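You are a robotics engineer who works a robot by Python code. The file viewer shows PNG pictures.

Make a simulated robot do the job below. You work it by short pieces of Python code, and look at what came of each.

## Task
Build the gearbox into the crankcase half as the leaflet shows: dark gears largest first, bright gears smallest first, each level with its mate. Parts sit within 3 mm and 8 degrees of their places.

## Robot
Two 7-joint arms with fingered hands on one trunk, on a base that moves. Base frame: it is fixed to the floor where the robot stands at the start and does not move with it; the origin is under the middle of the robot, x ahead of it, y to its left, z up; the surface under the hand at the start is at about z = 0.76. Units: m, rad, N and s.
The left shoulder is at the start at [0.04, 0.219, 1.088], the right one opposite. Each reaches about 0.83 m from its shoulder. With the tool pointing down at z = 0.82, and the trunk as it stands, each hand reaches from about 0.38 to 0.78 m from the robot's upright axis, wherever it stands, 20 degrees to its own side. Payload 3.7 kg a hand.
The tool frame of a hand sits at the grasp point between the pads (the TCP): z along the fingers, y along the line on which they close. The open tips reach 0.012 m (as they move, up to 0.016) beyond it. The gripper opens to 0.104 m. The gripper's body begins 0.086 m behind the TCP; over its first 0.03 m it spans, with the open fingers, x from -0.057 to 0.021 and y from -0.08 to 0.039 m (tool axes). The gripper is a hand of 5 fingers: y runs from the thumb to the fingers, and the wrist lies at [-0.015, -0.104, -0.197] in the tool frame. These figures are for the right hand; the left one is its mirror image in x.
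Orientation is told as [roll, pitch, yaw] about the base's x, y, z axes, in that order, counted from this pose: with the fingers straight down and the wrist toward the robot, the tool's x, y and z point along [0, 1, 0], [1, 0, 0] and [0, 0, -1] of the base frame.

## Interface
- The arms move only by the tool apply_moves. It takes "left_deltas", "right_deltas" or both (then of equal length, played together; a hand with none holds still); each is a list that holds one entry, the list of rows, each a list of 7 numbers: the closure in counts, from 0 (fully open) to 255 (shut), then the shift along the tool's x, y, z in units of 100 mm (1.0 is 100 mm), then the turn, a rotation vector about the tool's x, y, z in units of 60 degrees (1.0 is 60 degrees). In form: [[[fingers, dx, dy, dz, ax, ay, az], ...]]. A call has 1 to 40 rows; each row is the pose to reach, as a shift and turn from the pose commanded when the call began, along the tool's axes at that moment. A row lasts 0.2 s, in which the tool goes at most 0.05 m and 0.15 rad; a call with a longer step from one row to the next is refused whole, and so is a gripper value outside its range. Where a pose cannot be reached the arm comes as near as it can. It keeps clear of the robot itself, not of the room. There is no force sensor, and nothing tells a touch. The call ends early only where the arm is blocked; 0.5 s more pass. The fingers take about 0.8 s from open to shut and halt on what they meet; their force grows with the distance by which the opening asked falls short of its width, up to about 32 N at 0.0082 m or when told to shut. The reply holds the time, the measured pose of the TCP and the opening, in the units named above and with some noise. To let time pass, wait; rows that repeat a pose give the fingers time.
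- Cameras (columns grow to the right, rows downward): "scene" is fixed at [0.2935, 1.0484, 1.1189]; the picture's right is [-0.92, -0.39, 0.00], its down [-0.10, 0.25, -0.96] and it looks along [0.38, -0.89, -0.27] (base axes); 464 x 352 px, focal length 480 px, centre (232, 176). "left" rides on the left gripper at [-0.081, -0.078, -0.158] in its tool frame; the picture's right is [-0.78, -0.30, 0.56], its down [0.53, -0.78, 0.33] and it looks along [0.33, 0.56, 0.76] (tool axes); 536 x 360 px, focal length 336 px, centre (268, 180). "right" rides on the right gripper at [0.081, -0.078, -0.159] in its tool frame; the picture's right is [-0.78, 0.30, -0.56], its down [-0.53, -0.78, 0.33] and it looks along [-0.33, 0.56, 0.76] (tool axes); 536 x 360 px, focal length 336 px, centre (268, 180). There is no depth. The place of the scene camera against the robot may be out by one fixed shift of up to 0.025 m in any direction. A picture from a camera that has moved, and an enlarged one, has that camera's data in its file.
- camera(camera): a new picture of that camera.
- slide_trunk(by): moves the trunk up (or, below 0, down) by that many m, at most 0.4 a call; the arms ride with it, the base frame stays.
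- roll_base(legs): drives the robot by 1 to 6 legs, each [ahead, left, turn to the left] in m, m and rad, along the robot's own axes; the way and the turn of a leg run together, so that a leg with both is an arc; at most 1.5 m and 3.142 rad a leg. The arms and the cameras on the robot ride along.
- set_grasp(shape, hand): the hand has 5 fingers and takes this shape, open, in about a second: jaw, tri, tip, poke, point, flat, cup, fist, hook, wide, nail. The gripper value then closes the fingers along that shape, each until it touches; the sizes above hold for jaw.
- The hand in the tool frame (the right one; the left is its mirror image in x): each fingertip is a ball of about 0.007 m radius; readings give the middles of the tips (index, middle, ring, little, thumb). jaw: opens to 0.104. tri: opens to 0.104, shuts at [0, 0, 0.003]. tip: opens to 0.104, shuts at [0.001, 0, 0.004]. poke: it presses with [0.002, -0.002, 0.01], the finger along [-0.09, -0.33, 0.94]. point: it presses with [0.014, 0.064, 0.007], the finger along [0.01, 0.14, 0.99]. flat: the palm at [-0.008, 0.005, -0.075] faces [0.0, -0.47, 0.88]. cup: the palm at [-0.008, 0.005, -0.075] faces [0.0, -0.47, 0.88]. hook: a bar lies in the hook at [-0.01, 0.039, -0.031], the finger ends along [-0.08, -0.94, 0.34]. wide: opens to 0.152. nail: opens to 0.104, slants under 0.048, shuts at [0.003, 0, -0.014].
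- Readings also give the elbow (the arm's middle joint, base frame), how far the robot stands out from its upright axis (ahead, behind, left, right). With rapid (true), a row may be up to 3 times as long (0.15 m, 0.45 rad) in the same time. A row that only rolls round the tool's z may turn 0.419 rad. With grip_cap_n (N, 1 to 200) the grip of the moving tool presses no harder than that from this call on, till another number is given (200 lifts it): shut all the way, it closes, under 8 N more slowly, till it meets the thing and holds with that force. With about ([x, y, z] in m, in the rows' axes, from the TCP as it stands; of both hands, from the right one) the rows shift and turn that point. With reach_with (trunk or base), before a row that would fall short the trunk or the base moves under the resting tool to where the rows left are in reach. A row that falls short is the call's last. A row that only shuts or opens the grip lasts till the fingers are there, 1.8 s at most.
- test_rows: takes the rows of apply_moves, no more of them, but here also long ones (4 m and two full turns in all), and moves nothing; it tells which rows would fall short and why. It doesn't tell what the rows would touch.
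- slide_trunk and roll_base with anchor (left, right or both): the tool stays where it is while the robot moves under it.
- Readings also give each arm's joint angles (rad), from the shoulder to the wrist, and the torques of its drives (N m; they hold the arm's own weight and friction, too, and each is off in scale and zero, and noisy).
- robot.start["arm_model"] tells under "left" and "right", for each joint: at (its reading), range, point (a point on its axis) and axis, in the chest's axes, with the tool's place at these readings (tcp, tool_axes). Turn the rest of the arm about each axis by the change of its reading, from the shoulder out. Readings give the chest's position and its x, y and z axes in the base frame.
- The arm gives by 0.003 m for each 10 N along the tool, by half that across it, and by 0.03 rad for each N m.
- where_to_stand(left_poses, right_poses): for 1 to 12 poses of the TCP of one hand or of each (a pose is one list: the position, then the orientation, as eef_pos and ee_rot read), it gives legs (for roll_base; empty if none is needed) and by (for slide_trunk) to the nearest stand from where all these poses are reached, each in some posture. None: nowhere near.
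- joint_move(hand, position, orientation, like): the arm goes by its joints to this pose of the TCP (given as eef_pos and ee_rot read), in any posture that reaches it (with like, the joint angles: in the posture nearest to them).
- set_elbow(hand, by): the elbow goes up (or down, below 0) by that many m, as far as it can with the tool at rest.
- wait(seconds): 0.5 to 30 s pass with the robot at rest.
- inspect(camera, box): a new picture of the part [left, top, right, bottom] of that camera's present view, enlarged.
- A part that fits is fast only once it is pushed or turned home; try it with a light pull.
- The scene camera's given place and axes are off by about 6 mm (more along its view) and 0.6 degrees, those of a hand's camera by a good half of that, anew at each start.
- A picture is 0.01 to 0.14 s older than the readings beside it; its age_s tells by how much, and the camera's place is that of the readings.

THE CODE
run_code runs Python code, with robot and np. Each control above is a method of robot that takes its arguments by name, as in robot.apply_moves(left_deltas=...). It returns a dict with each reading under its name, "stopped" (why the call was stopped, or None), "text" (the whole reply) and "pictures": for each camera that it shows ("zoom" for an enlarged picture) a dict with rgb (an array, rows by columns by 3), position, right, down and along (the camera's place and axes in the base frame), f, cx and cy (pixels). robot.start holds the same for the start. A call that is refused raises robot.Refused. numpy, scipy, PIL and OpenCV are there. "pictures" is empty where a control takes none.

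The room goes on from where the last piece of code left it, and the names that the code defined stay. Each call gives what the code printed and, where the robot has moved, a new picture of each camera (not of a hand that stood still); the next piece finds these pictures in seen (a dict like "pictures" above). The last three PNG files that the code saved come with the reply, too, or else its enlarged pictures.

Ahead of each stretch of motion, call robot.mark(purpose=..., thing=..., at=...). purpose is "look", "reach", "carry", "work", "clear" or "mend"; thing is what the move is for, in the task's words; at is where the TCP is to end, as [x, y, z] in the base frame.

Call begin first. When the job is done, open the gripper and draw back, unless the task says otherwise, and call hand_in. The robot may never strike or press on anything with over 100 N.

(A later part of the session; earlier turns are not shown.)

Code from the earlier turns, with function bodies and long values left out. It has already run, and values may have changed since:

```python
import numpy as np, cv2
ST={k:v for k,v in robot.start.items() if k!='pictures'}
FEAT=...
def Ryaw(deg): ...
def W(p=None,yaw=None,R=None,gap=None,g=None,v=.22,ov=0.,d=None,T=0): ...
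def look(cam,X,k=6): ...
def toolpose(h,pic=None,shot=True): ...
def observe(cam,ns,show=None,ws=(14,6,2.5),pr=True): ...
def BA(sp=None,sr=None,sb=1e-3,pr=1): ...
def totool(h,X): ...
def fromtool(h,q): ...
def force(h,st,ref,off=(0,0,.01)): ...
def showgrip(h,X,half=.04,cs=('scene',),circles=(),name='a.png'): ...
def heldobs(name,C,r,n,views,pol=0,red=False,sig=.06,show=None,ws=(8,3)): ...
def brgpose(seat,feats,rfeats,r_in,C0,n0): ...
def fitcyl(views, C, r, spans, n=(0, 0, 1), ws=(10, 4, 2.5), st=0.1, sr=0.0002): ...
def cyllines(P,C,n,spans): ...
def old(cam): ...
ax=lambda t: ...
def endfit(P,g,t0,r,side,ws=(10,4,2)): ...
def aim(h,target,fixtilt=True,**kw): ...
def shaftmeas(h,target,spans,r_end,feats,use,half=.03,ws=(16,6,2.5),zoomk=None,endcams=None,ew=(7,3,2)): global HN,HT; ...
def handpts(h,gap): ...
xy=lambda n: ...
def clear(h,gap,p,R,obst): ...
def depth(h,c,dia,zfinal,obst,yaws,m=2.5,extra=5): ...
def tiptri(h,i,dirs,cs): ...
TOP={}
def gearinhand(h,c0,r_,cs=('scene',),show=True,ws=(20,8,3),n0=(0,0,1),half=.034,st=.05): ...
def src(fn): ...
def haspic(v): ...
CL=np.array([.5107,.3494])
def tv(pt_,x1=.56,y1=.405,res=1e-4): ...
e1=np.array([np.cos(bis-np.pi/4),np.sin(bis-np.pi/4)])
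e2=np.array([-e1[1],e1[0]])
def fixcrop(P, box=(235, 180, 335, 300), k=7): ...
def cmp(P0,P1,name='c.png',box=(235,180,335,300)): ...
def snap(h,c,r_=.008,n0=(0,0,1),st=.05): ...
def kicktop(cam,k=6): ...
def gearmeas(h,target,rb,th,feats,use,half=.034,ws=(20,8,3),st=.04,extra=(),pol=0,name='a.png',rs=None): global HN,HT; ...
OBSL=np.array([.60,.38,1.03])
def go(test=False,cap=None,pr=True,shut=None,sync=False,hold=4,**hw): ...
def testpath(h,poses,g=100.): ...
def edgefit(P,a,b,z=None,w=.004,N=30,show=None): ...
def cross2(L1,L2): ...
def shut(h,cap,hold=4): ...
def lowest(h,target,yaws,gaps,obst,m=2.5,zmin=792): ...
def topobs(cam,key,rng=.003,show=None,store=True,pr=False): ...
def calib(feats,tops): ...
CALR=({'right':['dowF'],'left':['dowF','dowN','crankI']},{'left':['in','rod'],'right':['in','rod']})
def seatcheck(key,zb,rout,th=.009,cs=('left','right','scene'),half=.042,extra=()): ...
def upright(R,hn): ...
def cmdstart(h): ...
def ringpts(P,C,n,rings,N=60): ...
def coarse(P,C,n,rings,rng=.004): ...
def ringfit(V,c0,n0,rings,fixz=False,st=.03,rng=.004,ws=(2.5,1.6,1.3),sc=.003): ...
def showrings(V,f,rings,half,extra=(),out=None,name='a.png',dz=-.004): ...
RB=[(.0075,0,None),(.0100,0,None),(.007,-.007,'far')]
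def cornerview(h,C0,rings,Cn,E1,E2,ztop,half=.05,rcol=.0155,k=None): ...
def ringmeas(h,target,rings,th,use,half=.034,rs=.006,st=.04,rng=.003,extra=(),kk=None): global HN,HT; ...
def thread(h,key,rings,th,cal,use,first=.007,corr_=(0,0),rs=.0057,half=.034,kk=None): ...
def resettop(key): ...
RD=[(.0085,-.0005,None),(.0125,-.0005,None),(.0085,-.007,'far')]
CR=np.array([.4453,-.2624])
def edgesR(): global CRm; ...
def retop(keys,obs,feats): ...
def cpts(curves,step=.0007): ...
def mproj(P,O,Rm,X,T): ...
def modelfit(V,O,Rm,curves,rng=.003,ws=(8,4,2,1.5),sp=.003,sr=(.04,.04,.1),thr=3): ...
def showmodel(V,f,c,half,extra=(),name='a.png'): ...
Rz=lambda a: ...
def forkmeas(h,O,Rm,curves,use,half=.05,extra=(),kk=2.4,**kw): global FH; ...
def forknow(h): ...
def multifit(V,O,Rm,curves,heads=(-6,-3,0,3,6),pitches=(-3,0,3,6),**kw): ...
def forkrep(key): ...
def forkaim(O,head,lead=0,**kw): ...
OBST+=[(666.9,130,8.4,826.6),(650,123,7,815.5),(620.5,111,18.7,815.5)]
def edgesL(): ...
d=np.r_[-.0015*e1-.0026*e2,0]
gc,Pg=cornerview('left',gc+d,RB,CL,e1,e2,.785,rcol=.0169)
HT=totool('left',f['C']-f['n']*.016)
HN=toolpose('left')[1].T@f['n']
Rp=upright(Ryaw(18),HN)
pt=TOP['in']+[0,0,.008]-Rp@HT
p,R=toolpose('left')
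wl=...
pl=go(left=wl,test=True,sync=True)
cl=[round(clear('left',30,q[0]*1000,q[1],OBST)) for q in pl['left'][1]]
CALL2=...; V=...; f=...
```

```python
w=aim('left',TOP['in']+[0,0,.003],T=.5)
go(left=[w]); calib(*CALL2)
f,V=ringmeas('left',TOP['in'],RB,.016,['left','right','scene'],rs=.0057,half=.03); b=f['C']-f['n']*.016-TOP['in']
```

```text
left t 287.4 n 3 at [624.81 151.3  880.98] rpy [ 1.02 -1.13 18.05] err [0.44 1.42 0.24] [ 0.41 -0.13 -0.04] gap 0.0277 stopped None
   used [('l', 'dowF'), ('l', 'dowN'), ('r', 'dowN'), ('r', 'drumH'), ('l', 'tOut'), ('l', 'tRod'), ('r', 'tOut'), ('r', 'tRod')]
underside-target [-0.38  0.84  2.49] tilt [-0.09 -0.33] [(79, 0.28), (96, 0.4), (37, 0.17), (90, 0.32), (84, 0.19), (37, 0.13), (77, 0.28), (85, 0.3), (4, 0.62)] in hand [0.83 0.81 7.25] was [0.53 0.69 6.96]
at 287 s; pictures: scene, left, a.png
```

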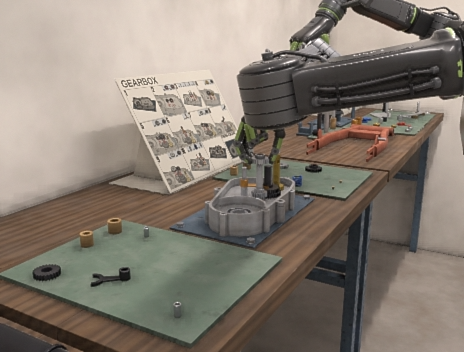

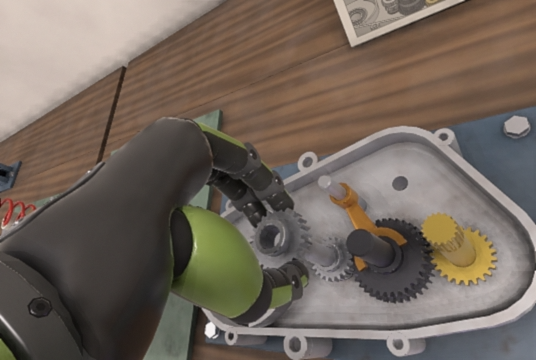

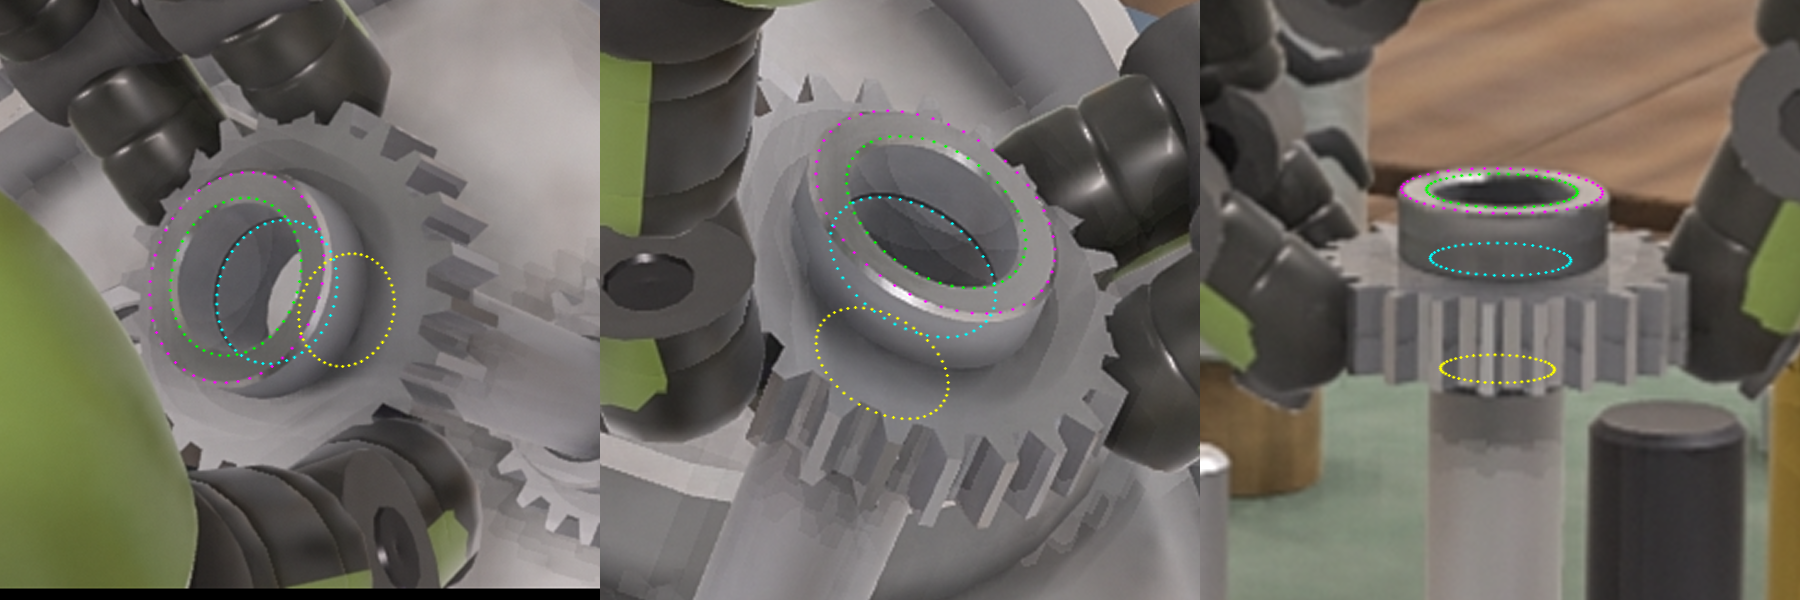

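```python
f,b,ok=thread('left','in',RB,.016,CALL2,['left','right','scene'],first=.008,corr_=(.0003,-.0007),half=.03); print(ok)
p,R=toolpose('left'); print([(z,round(min(clear('left',g_,np.r_[p[:2]*1000,z],R,OBST) for g_ in(28,37)),1)) for z in range(860,818,-4)])
```

```text
left t 288.4 n 3 at [622.63 150.64 871.89] rpy [ 1.01 -1.   18.02] err [-1.63  1.   -0.61] [-0.04  0.11 -0.03] gap 0.0272 stopped None
   used [('l', 'dowF'), ('l', 'dowN'), ('r', 'drumH'), ('l', 'tOut'), ('l', 'tRod'), ('r', 'tOut'), ('r', 'tRod')]
underside-target [-1.35  0.37 -3.65] tilt [0.14 0.41] [(77, 0.33), (93, 0.33), (39, 0.14), (78, 0.24), (90, 0.27), (38, 0.13), (73, 0.42), (97, 0.2), (2, 1.06)] in hand [0.91 0.69 6.77] was [0.83 0.81 7.25]
force [ 0.8  0.1 -0.5]
True
[(860, np.float64(7.1)), (856, np.float64(7.1)), (852, np.float64(7.1)), (848, np.float64(7.1)), (844, np.float64(7.1)), (840, np.float64(7.1)), (836, np.float64(7.1)), (832, np.float64(7.1)), (828, np.float64(5.6)), (824, np.float64(3.9)), (820, np.float64(2.4))]
at 288 s; pictures: scene, left, a.png
```

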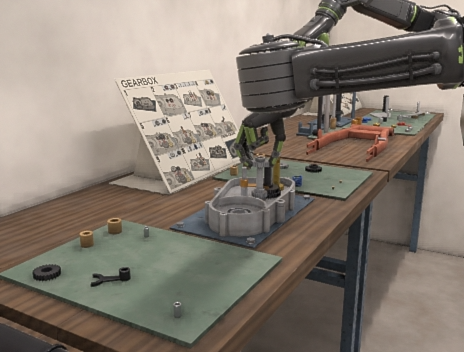

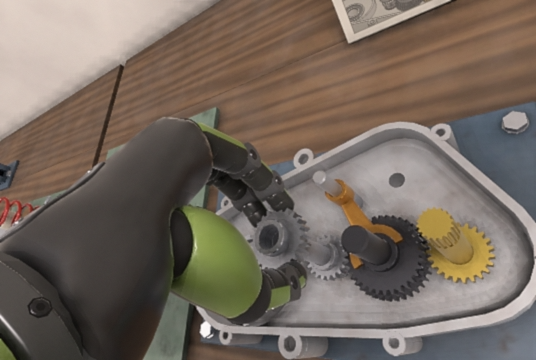

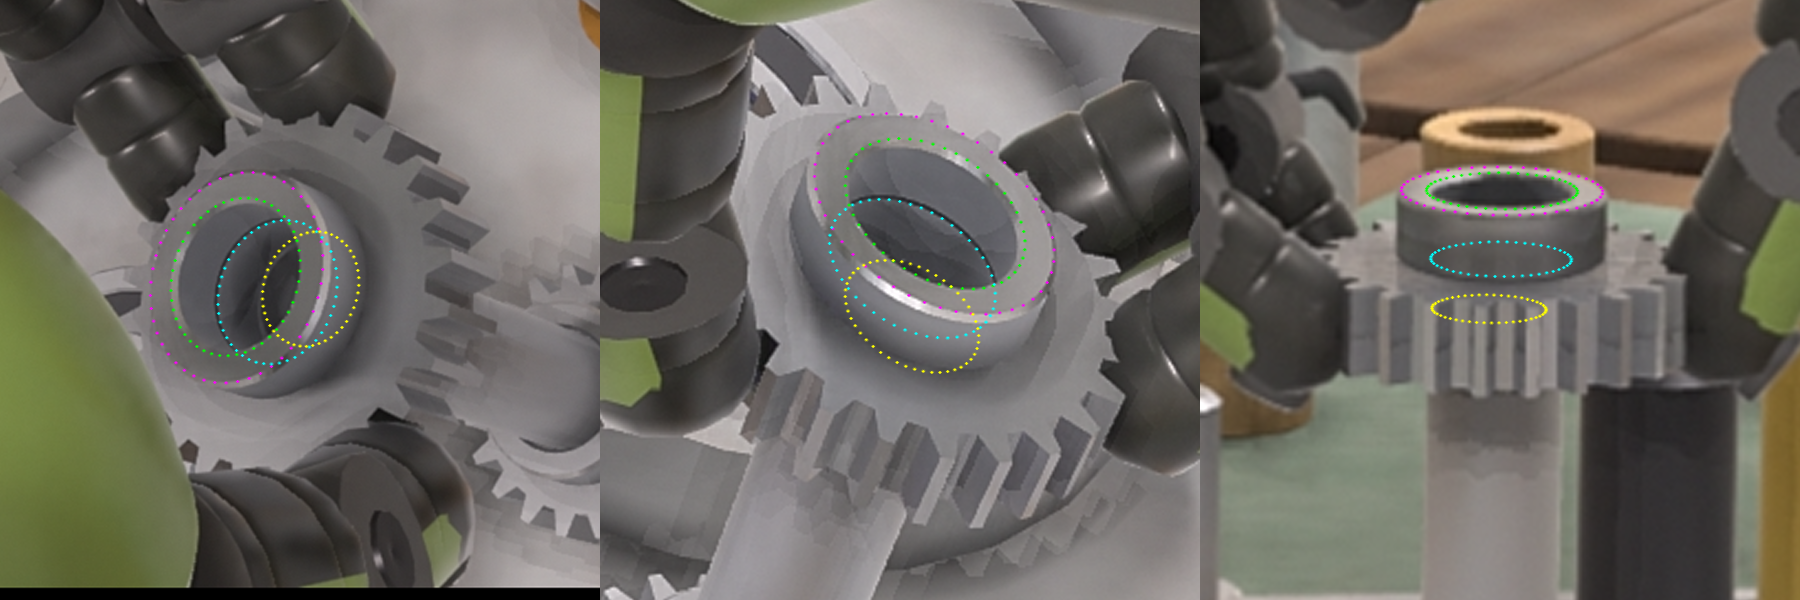

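```python
p,R=toolpose('left')
robot.mark(purpose='carry',thing='middle bright gear',at=[float(p[0]),float(p[1]),.8275])
go(left=[W(d=[.0012,-.0003,.8275-p[2]],v=.07)])
robot.mark(purpose='clear',thing='middle bright gear',at=[float(p[0]),float(p[1]),.897])
go(left=[W(gap=.037,T=.5),W(d=[0,0,.07],v=.14)])
calib(CALL2[0],{'left':['in','rod','out'],'right':['in','out','rod'],'scene':['in','out']}); resettop('in'); BA(pr=0); TOP['in']=FEAT['tIn'][:3].copy(); print(TOP['in'])
V=seatcheck('in',.8175,.0195,half=.035,extra=[(np.r_[TOP['in'][:2],.8335],.01)])
```

```text
left t 289.8 n 5 at [627.04 150.78 827.12] rpy [ 1.06 -1.04 18.11] err [ 2.69  1.23 -0.38] [ 0.05 -0.    0.09] gap 0.0272 stopped None
left t 292.3 n 7 at [623.92 152.6  896.29] rpy [ 1.07 -1.08 18.06] err [-3.12  1.82 -0.83] [ 0.02 -0.04 -0.04] gap 0.0355 stopped None
   used [('l', 'dowF'), ('l', 'crankI'), ('l', 'dowN'), ('r', 'dowN'), ('r', 'crankI'), ('r', 'drumH'), ('l', 'tIn'), ('l', 'tRod'), ('l', 'tOut'), ('r', 'tIn'), ('r', 'tOut'), ('r', 'tRod'), ('s', 'tIn'), ('s', 'tOut')]
[0.6251 0.1505 0.8707]
at 292 s; pictures: scene, left, a.png
```

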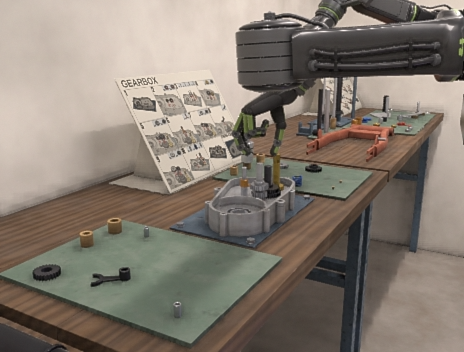

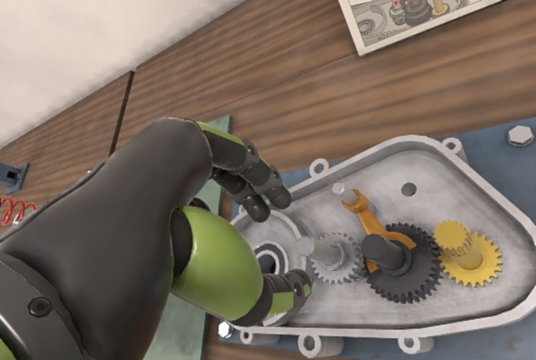

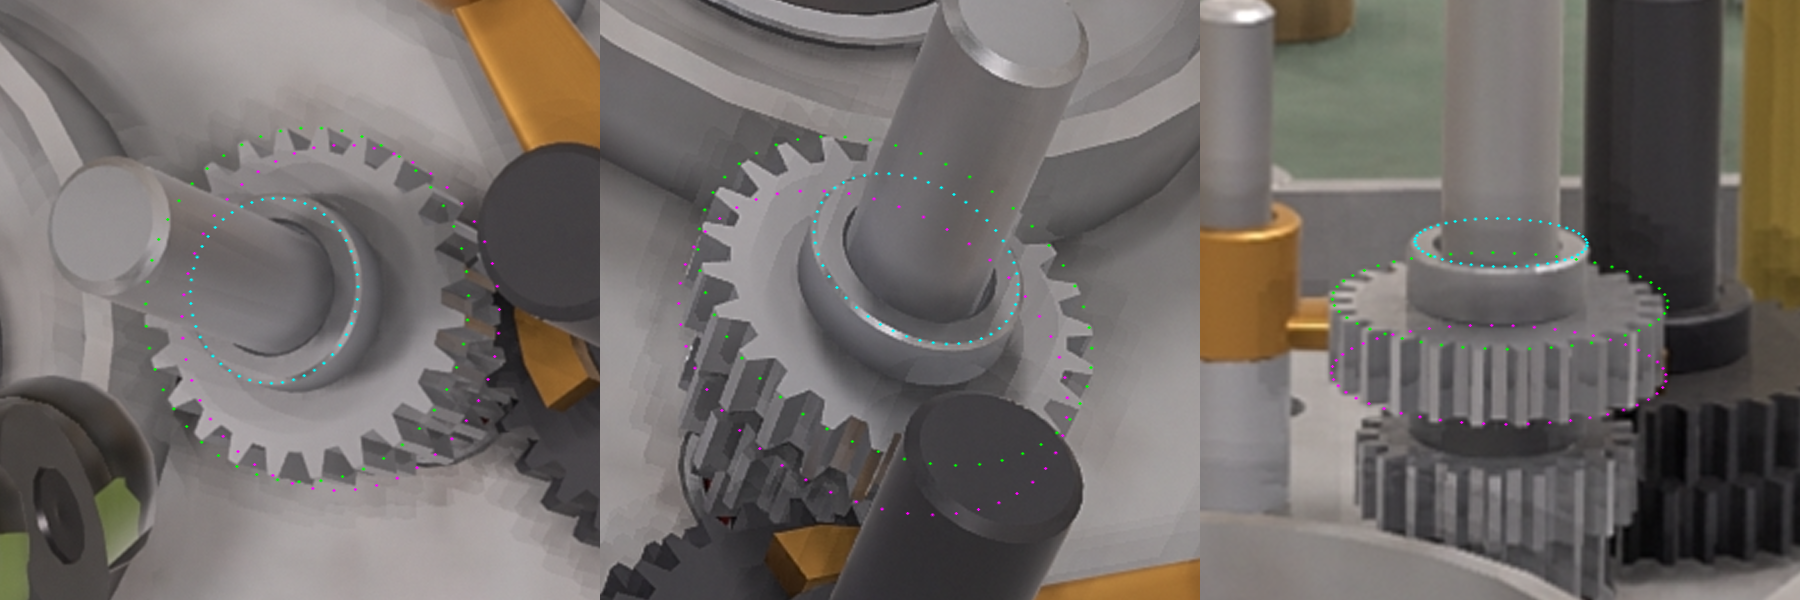

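```python
OBST+=[(625.0,150.5,17,826.5),(625.0,150.5,10.5,833.5)]
D3=FEAT['D3'][:3].copy(); Rg=Ryaw(-60); pt=np.r_[D3[:2],.7838]
wl=[W(d=[0,.01,.02],T=.4),W(OBSL,yaw=-55,gap=.04,v=.25,ov=.8)]
wr=[W(np.r_[pt[:2],.85],R=Rg,gap=.053,v=.2),W(pt,v=.1,ov=.45)]
pl=go(left=wl,right=wr,test=True,sync=True)
robot.mark(purpose='reach',thing='third dark gear',at=[float(x) for x in pt])
go(left=wl,right=wr,sync=True)
observe('right',['B4'],ws=(24,10,3)); BA(pr=0)
c0=np.r_[D3[:2],.785]; V=[look('right',c0,4)]; f=ringfit(V,c0,(0,0,1),RD,fixz=True,st=.003); print(f,totool('right',f['C'])*1000,toolpose('right')[0]*1000); showrings(V,f,RD,.035)
```

```text
26 rows every row is in reach
left t 298.4 n 26 at [ 599.07  379.85 1028.27] rpy [ -0.2    0.06 -55.11] err [-0.93 -0.15 -1.73] [-0.06  0.2  -0.11] gap 0.0379 stopped None
right t 298.4 n 26 at [ 595.08 -210.82  785.7 ] rpy [ -0.11  -0.15 -59.99] err [-1.47 -1.15  1.9 ] [-0.19  0.02  0.01] gap 0.0539 stopped None
right B4 ok [ 0.52 -1.25] dr 0.07 med 0.13 [120]
{'C': array([ 0.5964, -0.2097,  0.785 ]), 'n': array([0.0022, 0.0064, 1.    ]), 'tilt': array([0.1264, 0.3696]), 'med': [(94, 0.38), (99, 0.17), (40, 0.12)]} [1.5497 0.426  0.0569] [ 594.865  -210.1008  785.0587]
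at 298 s; pictures: scene, right, left, a.png
```

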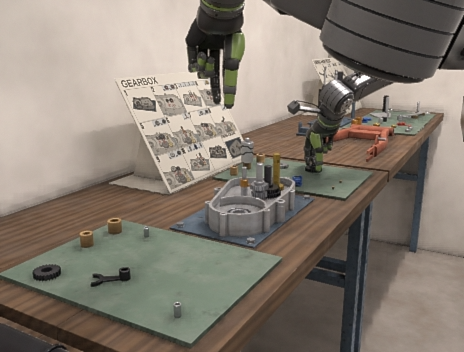

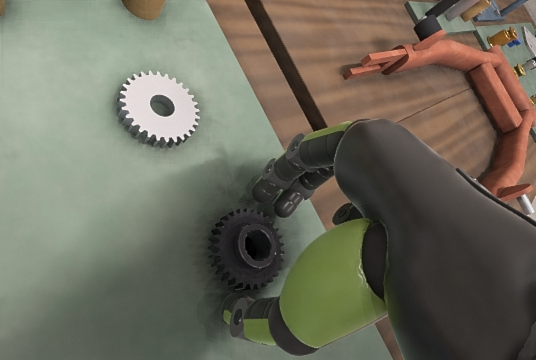

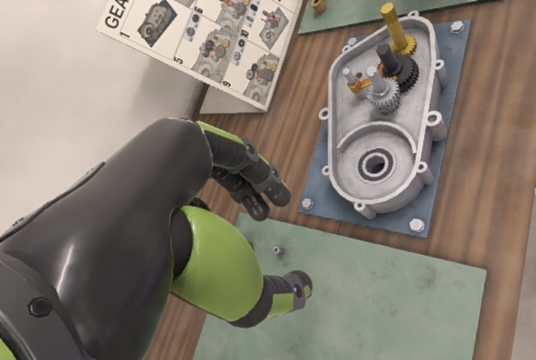

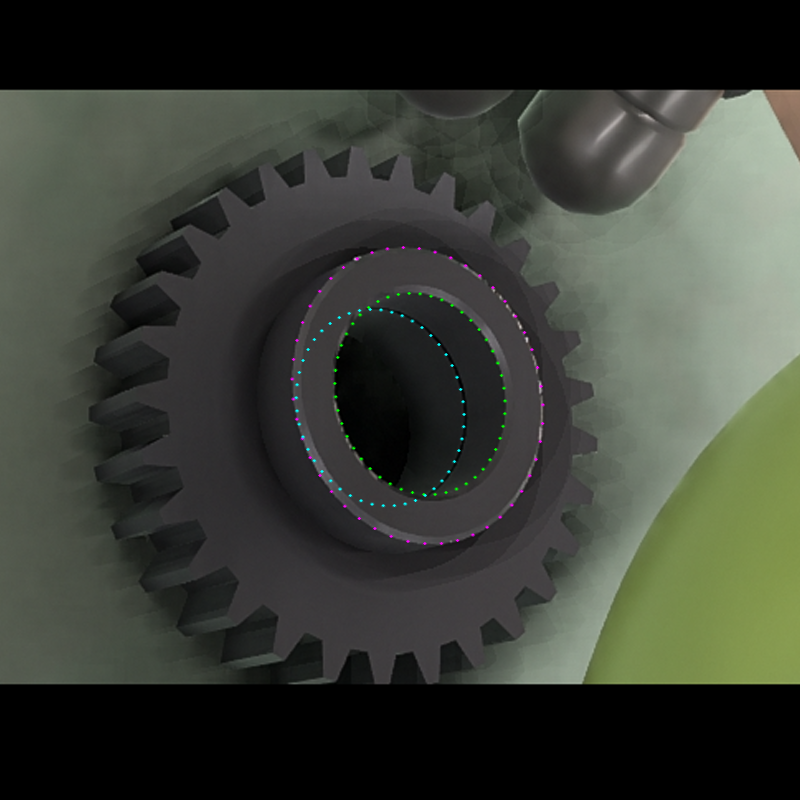

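```python
pt=np.r_[f['C'][:2]-(Rg@np.array([0,-.0008,0]))[:2],.7798]
go(right=[W(pt,R=Rg,gap=.049,T=.4)],shut='right',cap=3,hold=3)
V=[look('right',f['C'],4)]; f=ringfit(V,f['C'],(0,0,1),RD,fixz=True,st=.003); HG=totool('right',f['C']); print(f,HG*1000)
if np.abs(HG[:2]).max()<.0035 and -.0068<HG[2]<-.003:
    HG[2]=0; gt=CR+.0103*(e1+e2); pt=np.r_[gt-(Rg@HG)[:2],.7792]
    robot.mark(purpose='carry',thing='third dark gear',at=[float(x) for x in pt])
    go(right=[W(pt,R=Rg,v=.14)],sync=True)
    gc,Pg=cornerview('right',fromtool('right',HG),RD,edgesR(),e1,e2,.785,rcol=.0203,half=.06)
```

```text
right t 300.5 n 2 at [ 599.09 -208.45  781.59] rpy [ -0.05   0.01 -59.99] err [2.27 1.93 1.79] [-0.02  0.05  0.01] gap 0.0365 stopped None
{'C': array([ 0.5969, -0.2086,  0.785 ]), 'n': array([0.0023, 0.008 , 1.    ]), 'tilt': array([0.1343, 0.4563]), 'med': [(95, 0.5), (95, 0.21), (40, 0.12)]} [-1.9447 -0.9625 -3.4044]
right t 302.6 n 8 at [ 458.74 -250.2   781.04] rpy [  0.24  -0.18 -60.01] err [-0.04  2.89  1.84] [-0.04 -0.3  -0.01] gap 0.0354 stopped None
  edge off 0.41 slope -0.17 deg med 0.06 n 15
  edge off -0.51 slope -0.21 deg med 0.03 n 15
corner seen at [ 444.8 -261.9]
gear [ 456.64 -250.65  785.  ] [(92, 0.36), (93, 0.15), (40, 0.12)] tilt [0.2 0.3] inside [10.6 12.5] in hand [-2.03 -0.64 -3.97] tips inside [[34.2, -0.7], [19.8, -11.8], [-4.2, 33.6]]
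at 303 s; pictures: scene, right, a.png
```

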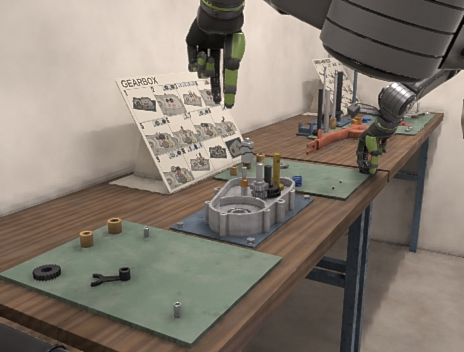

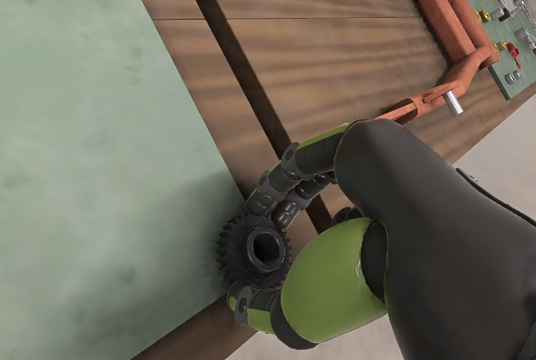

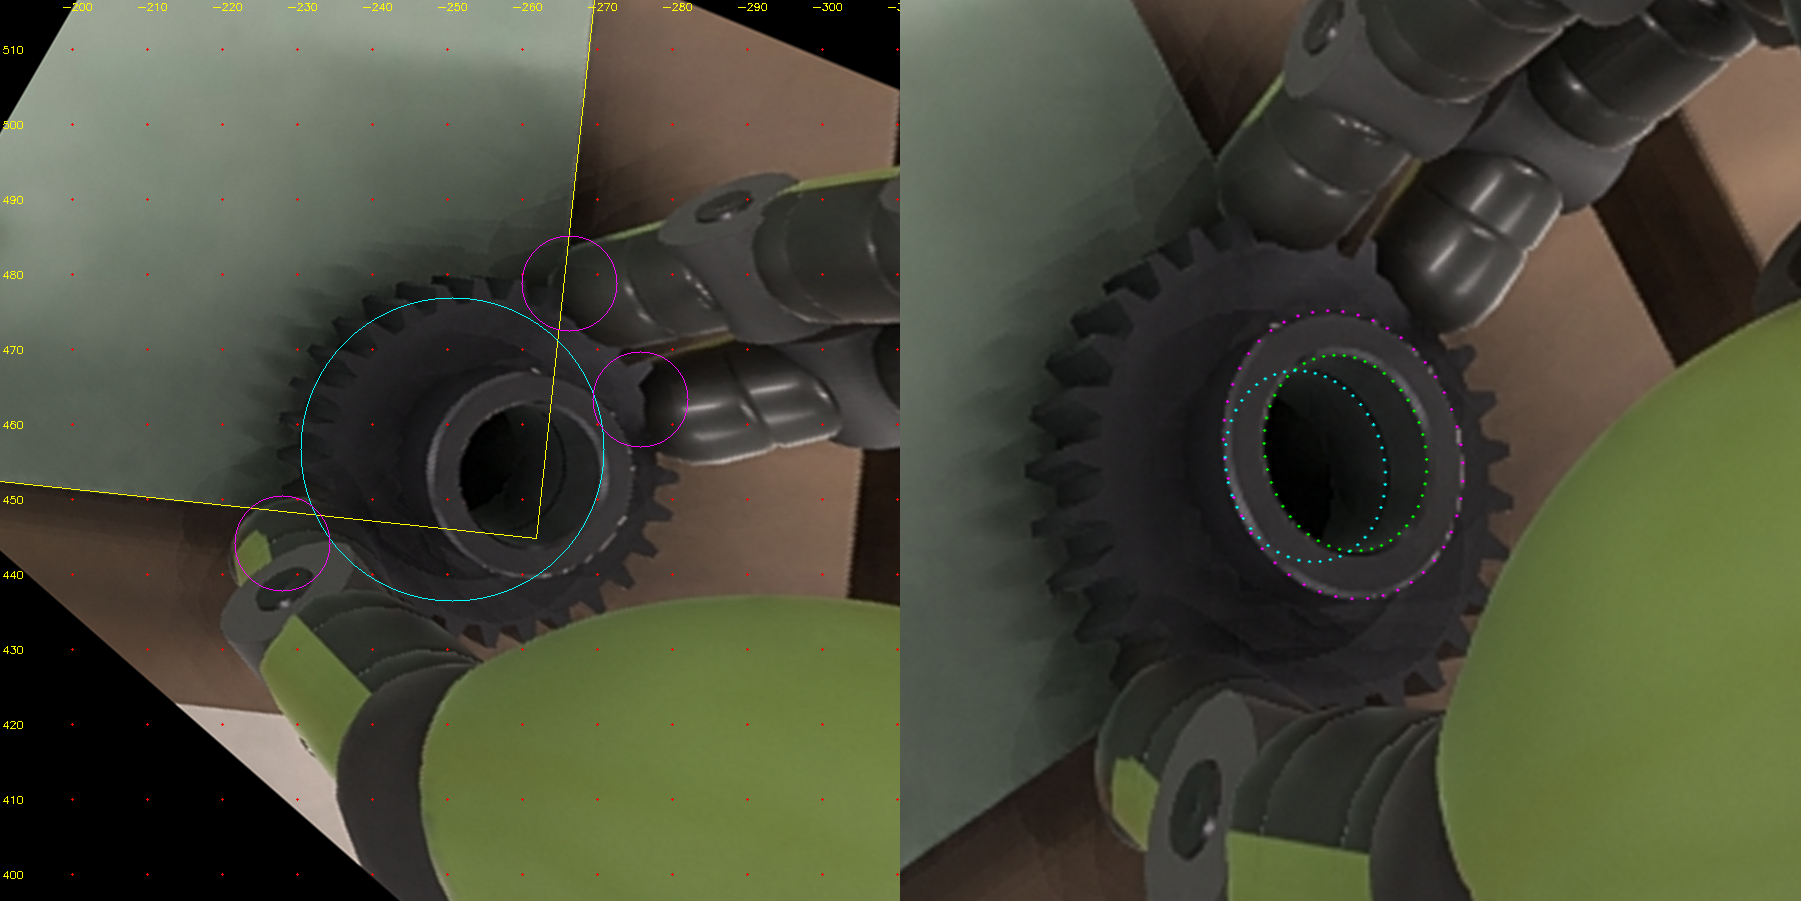

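```python
p,R=toolpose('right'); d=np.r_[-.0016*e1-.0034*e2,0]
robot.mark(purpose='reach',thing='third dark gear',at=[float(p[0]+d[0]),float(p[1]+d[1]),.777])
go(right=[W(d=d,T=.4),W(gap=.047,T=.4),W(d=np.r_[(Rg@np.array([-.0017,0,0]))[:2],-.0046],T=.4,ov=.3)])
gc,Pg=cornerview('right',gc+d,RD,edgesR(),e1,e2,.785,rcol=.0203,half=.06)
```

```text
right t 304.6 n 6 at [ 455.93 -253.87  775.08] rpy [  0.15  -0.12 -60.01] err [ 0.61  0.4  -1.36] [ 0.01  0.11 -0.01] gap 0.0461 stopped None
  edge off 0.79 slope -0.13 deg med 0.04 n 15
  edge off 0.67 slope 0.05 deg med 0.02 n 15
corner seen at [ 446.  -261.7]
gear [ 454.57 -253.23  785.  ] [(94, 0.29), (90, 0.17), (40, 0.13)] tilt [0.1 0.2] inside [7.6 9.3] in hand [-0.84 -1.21 -9.92] tips inside [[34.3, -11.4], [20.4, -22.2], [-10.7, 34.8]]
at 305 s; pictures: scene, right, a.png
```

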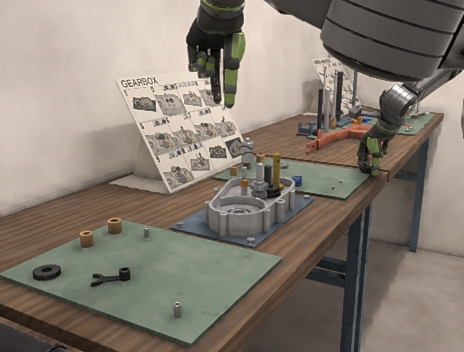

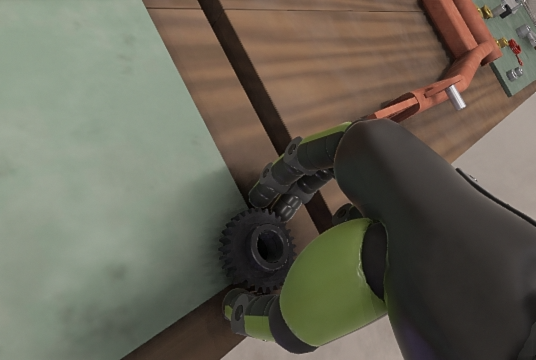

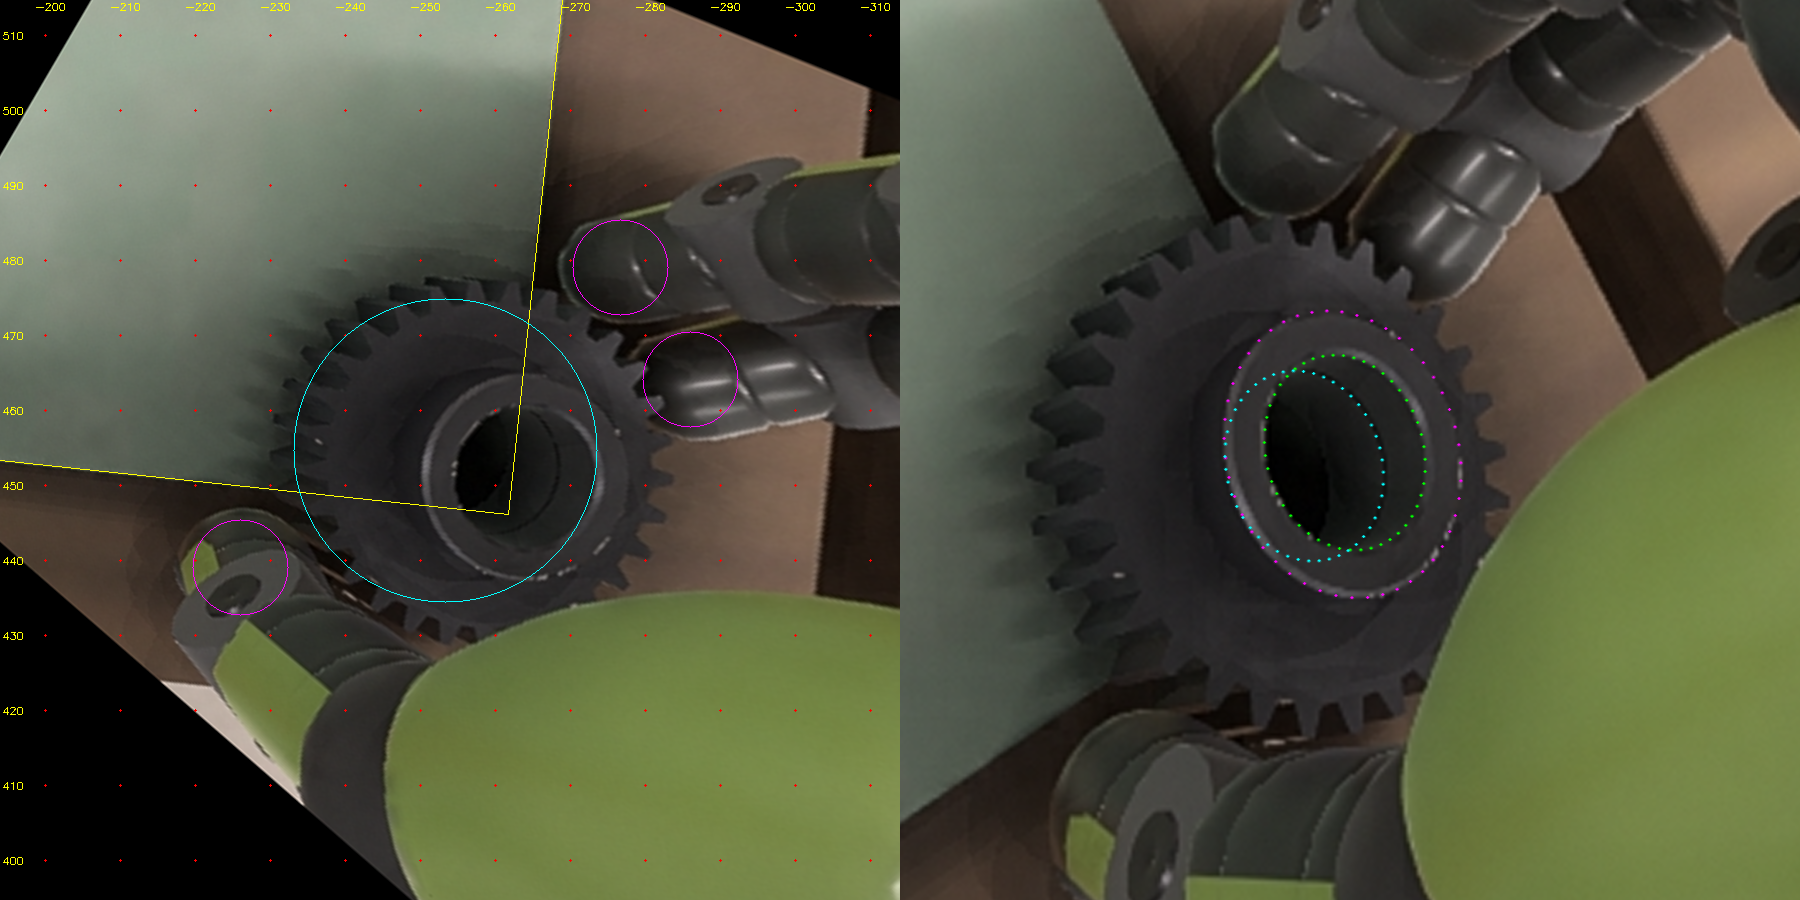

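```python
shut('right',10,4)
V=[look('right',gc,4)]; f=ringfit(V,gc,(0,0,1),RD,st=.02); print(f, 'in hand',totool('right',f['C'])*1000,(np.array(ST['right_fingertips'])[[0,1,4]]*1000).round(1).tolist())
HT=totool('right',f['C']-f['n']*.016); HN=toolpose('right')[1].T@f['n']
lowest('right',TOP['out'],range(-50,11,5),(35,44),OBST)
observe('left',['dowF','dowN','crankI'],ws=(20,8,3),pr=False)
for k in('in','out','rod'): topobs('left',k,pr=True); topobs('scene',k,pr=True)
BA(pr=0); TOP['out']=FEAT['tOut'][:3].copy(); print(TOP['out'])
Rp=upright(Ryaw(-20),HN); pt=TOP['out']+[0,0,.008]-Rp@HT
wr=[W(d=[.002,.002,.016],T=.5),W([.575,-.13,.83],R=Ryaw(-45),v=.22,ov=.45),W([.605,-.03,.90],R=Ryaw(-32),v=.22,ov=.7),W(np.r_[pt[:2],.90],R=Rp,ov=.65,v=.22),W(pt,v=.07,ov=.1,T=.5)]
pl=go(right=wr,test=True,sync=True); print([round(clear('right',36,q[0]*1000,q[1],OBST+[(600,-54,12,793)])) for q in pl['right'][1]])
V=showgrip('right',f['C'],.045,cs=(),circles=[(f['C'],.0085,f['n'])])
```

```text
t 306.1 gap 0.0363 None
{'C': array([ 0.4551, -0.2539,  0.7854]), 'n': array([-0.0042, -0.0045,  1.    ]), 'tilt': array([-0.2379, -0.2595]), 'med': [(95, 0.23), (88, 0.17), (40, 0.09)]} in hand [ -0.7036  -0.5238 -10.5637] [[9.5, 24.9, 3.4], [-10.0, 24.8, 4.7], [0.1, -26.5, 2.3]]
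right -50:845 -45:845 -40:844 -35:843 -30:841 -25:839 -20:839 -15:840 -10:840 -5:841 0:843 5:845 10:845
left in shift mm [-0.5  -0.41] q 2.76
scene in shift mm [-0.12  0.07] q 1.96
left out shift mm [-0.44 -0.7 ] q 2.60
scene out shift mm [-0.06  0.14] q 2.08
left rod shift mm [-0.44 -0.77] q 2.76
scene rod shift mm [-0.06 -0.01] q 2.02
[0.6204 0.1107 0.8568]
23 rows every row is in reach
[215, 215, 212, 202, 186, 166, 144, 119, 90, 68, 63, 75, 47, 24, 21, 21, 27, 32, 29, 24, 17, 13, 12]
at 306 s; pictures: scene, right, a.png
```

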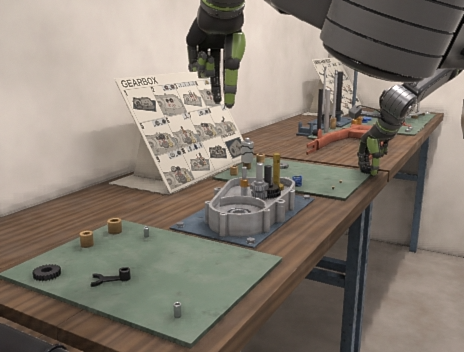

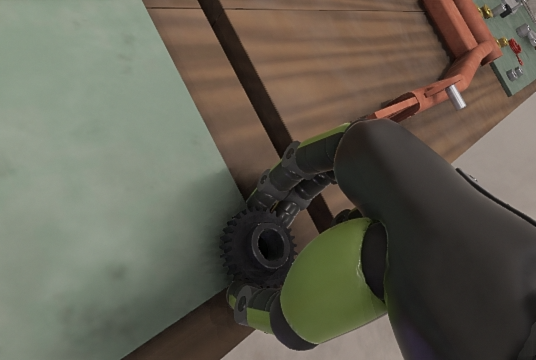

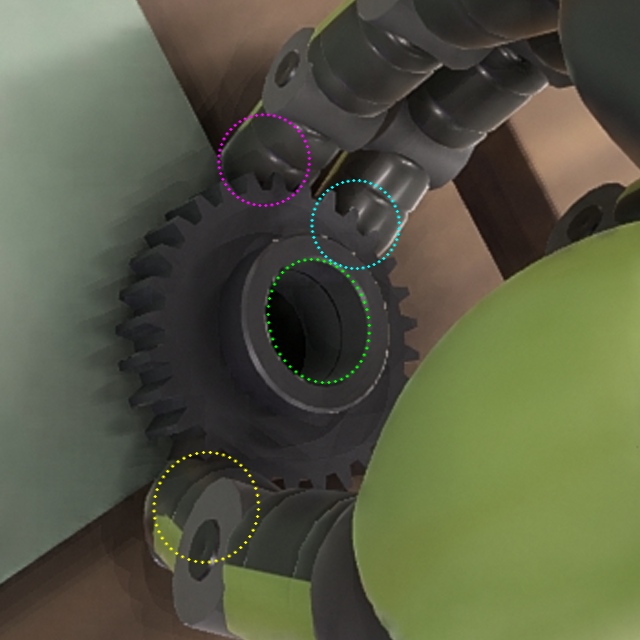

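```python
robot.mark(purpose='carry',thing='third dark gear',at=[float(x) for x in pt])
go(right=wr,sync=True); calib(*CALR)
f,V=ringmeas('right',TOP['out'],RD,.016,['right','left'],rs=.0072,half=.04,kk=3.2); b=f['C']-f['n']*.016-TOP['out']
```

```text
right t 311.7 n 23 at [620.78 112.39 871.26] rpy [ -0.16  -0.29 -19.88] err [-0.34  1.22  1.05] [-0.02 -0.08  0.12] gap 0.0354 stopped None
   used [('r', 'dowF'), ('l', 'dowF'), ('l', 'dowN'), ('l', 'crankI'), ('l', 'tIn'), ('l', 'tRod'), ('r', 'tIn'), ('r', 'tRod')]
underside-target [-0.91  0.57  2.  ] tilt [0.92 0.76] [(87, 0.41), (91, 0.32), (40, 0.25), (92, 0.29), (87, 0.28), (40, 0.38)] in hand [-1.69 -0.19 11.89] was [-0.66 -0.58  5.44]
at 312 s; pictures: scene, right, a.png
```

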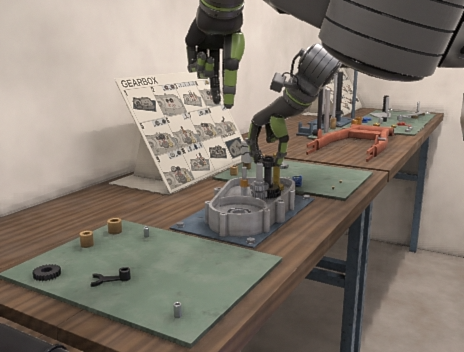

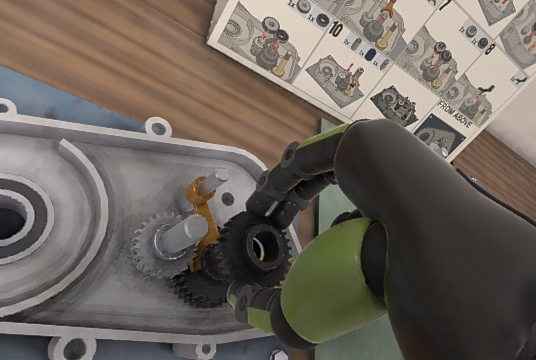

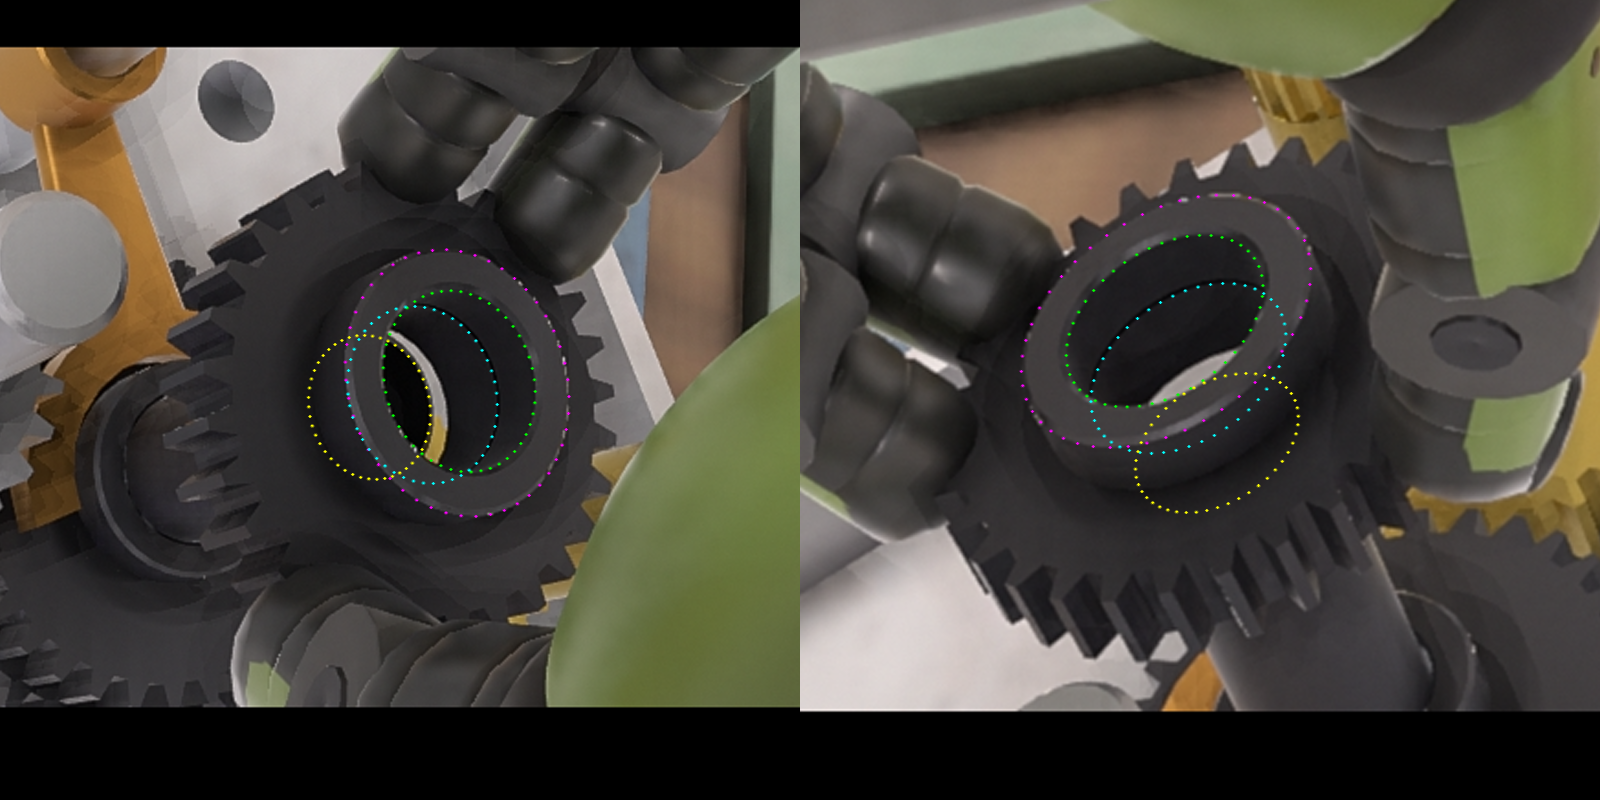

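```python
ref=dict(ST)
go(right=[W(d=[.0007,-.0005,-.001],T=.2),W(d=[0,0,-.009],T=.6,ov=.6)]); calib(*CALR)
f,V=ringmeas('right',TOP['out'],RD,.016,['right','left'],rs=.0072,half=.04,kk=3.2,rng=.005); print(force('right',ST,ref))
```

```text
right t 312.8 n 4 at [622.46 112.98 860.63] rpy [ -0.19  -0.24 -19.86] err [ 1.59  0.6  -0.03] [-0.02  0.05  0.02] gap 0.0354 stopped None
   used [('r', 'dowF'), ('l', 'dowF'), ('l', 'dowN'), ('l', 'crankI'), ('l', 'tIn'), ('l', 'tRod'), ('r', 'tIn'), ('r', 'tRod')]
underside-target [-0.25  1.43 -5.9 ] tilt [1.57 0.75] [(90, 0.46), (70, 0.39), (33, 0.53), (98, 0.2), (92, 0.16), (26, 0.16)] in hand [-0.53 -1.5   9.37] was [-1.69 -0.19 11.89]
(array([ 0.6,  0.4, -0.6]), array([ 0.32, -1.23, -0.58,  0.34, -0.08, -0.1 ,  0.14]))
at 313 s; pictures: scene, right, a.png
```

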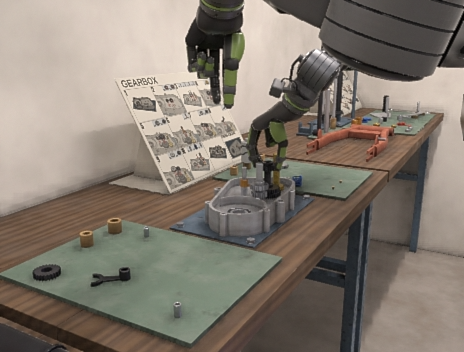

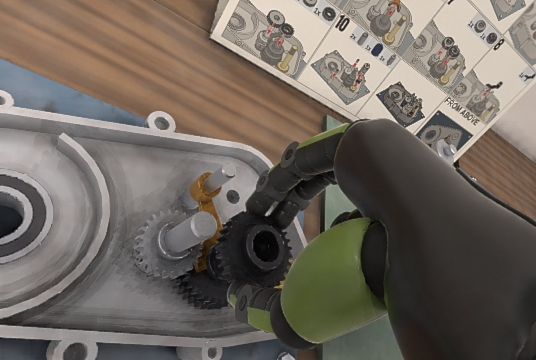

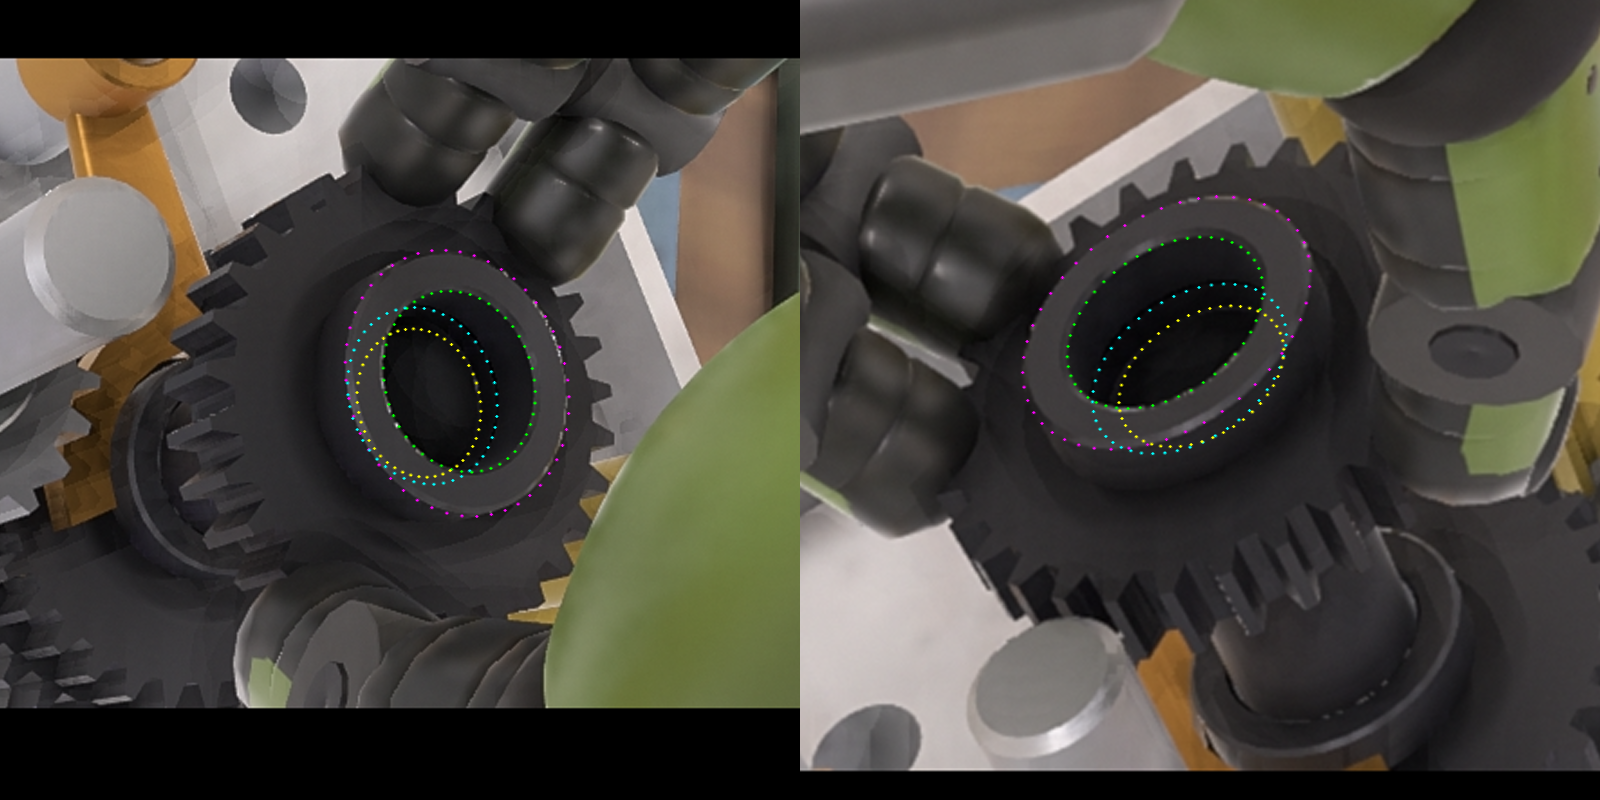

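```python
p,R=toolpose('right')
robot.mark(purpose='carry',thing='third dark gear',at=[float(x) for x in p-[0,0,.015]])
go(right=[W(d=[.0003,-.0007,-.015],T=.6)])
robot.mark(purpose='clear',thing='third dark gear',at=[float(p[0]),float(p[1]),.895])
go(right=[W(gap=.045,T=.5),W(d=[0,0,.05],v=.14)])
calib({'right':['dowF'],'left':['dowF','dowN','crankI']},{'left':['in','rod','out'],'right':['in','rod','out'],'scene':['in','out','rod']}); resettop('out'); BA(pr=0); TOP['out']=FEAT['tOut'][:3].copy(); print(TOP['out'])
V=seatcheck('out',.8175,.023,extra=[(np.r_[TOP['out'][:2],.833],.0125)])
```

```text
right t 313.9 n 3 at [622.57 112.07 845.37] rpy [ -0.2   -0.25 -19.81] err [0.58 0.58 0.12] [-0.01 -0.02  0.05] gap 0.0336 stopped None
right t 316.0 n 6 at [623.36 109.33 896.46] rpy [ -0.22  -0.37 -19.91] err [ 0.8  -2.74  1.09] [-0.06 -0.1  -0.1 ] gap 0.0435 stopped None
   used [('r', 'dowF'), ('l', 'dowF'), ('l', 'dowN'), ('l', 'crankI'), ('l', 'tIn'), ('l', 'tRod'), ('l', 'tOut'), ('r', 'tIn'), ('r', 'tRod'), ('r', 'tOut'), ('s', 'tIn'), ('s', 'tOut'), ('s', 'tRod')]
[0.6209 0.1106 0.8567]
at 316 s; pictures: scene, right, a.png
```

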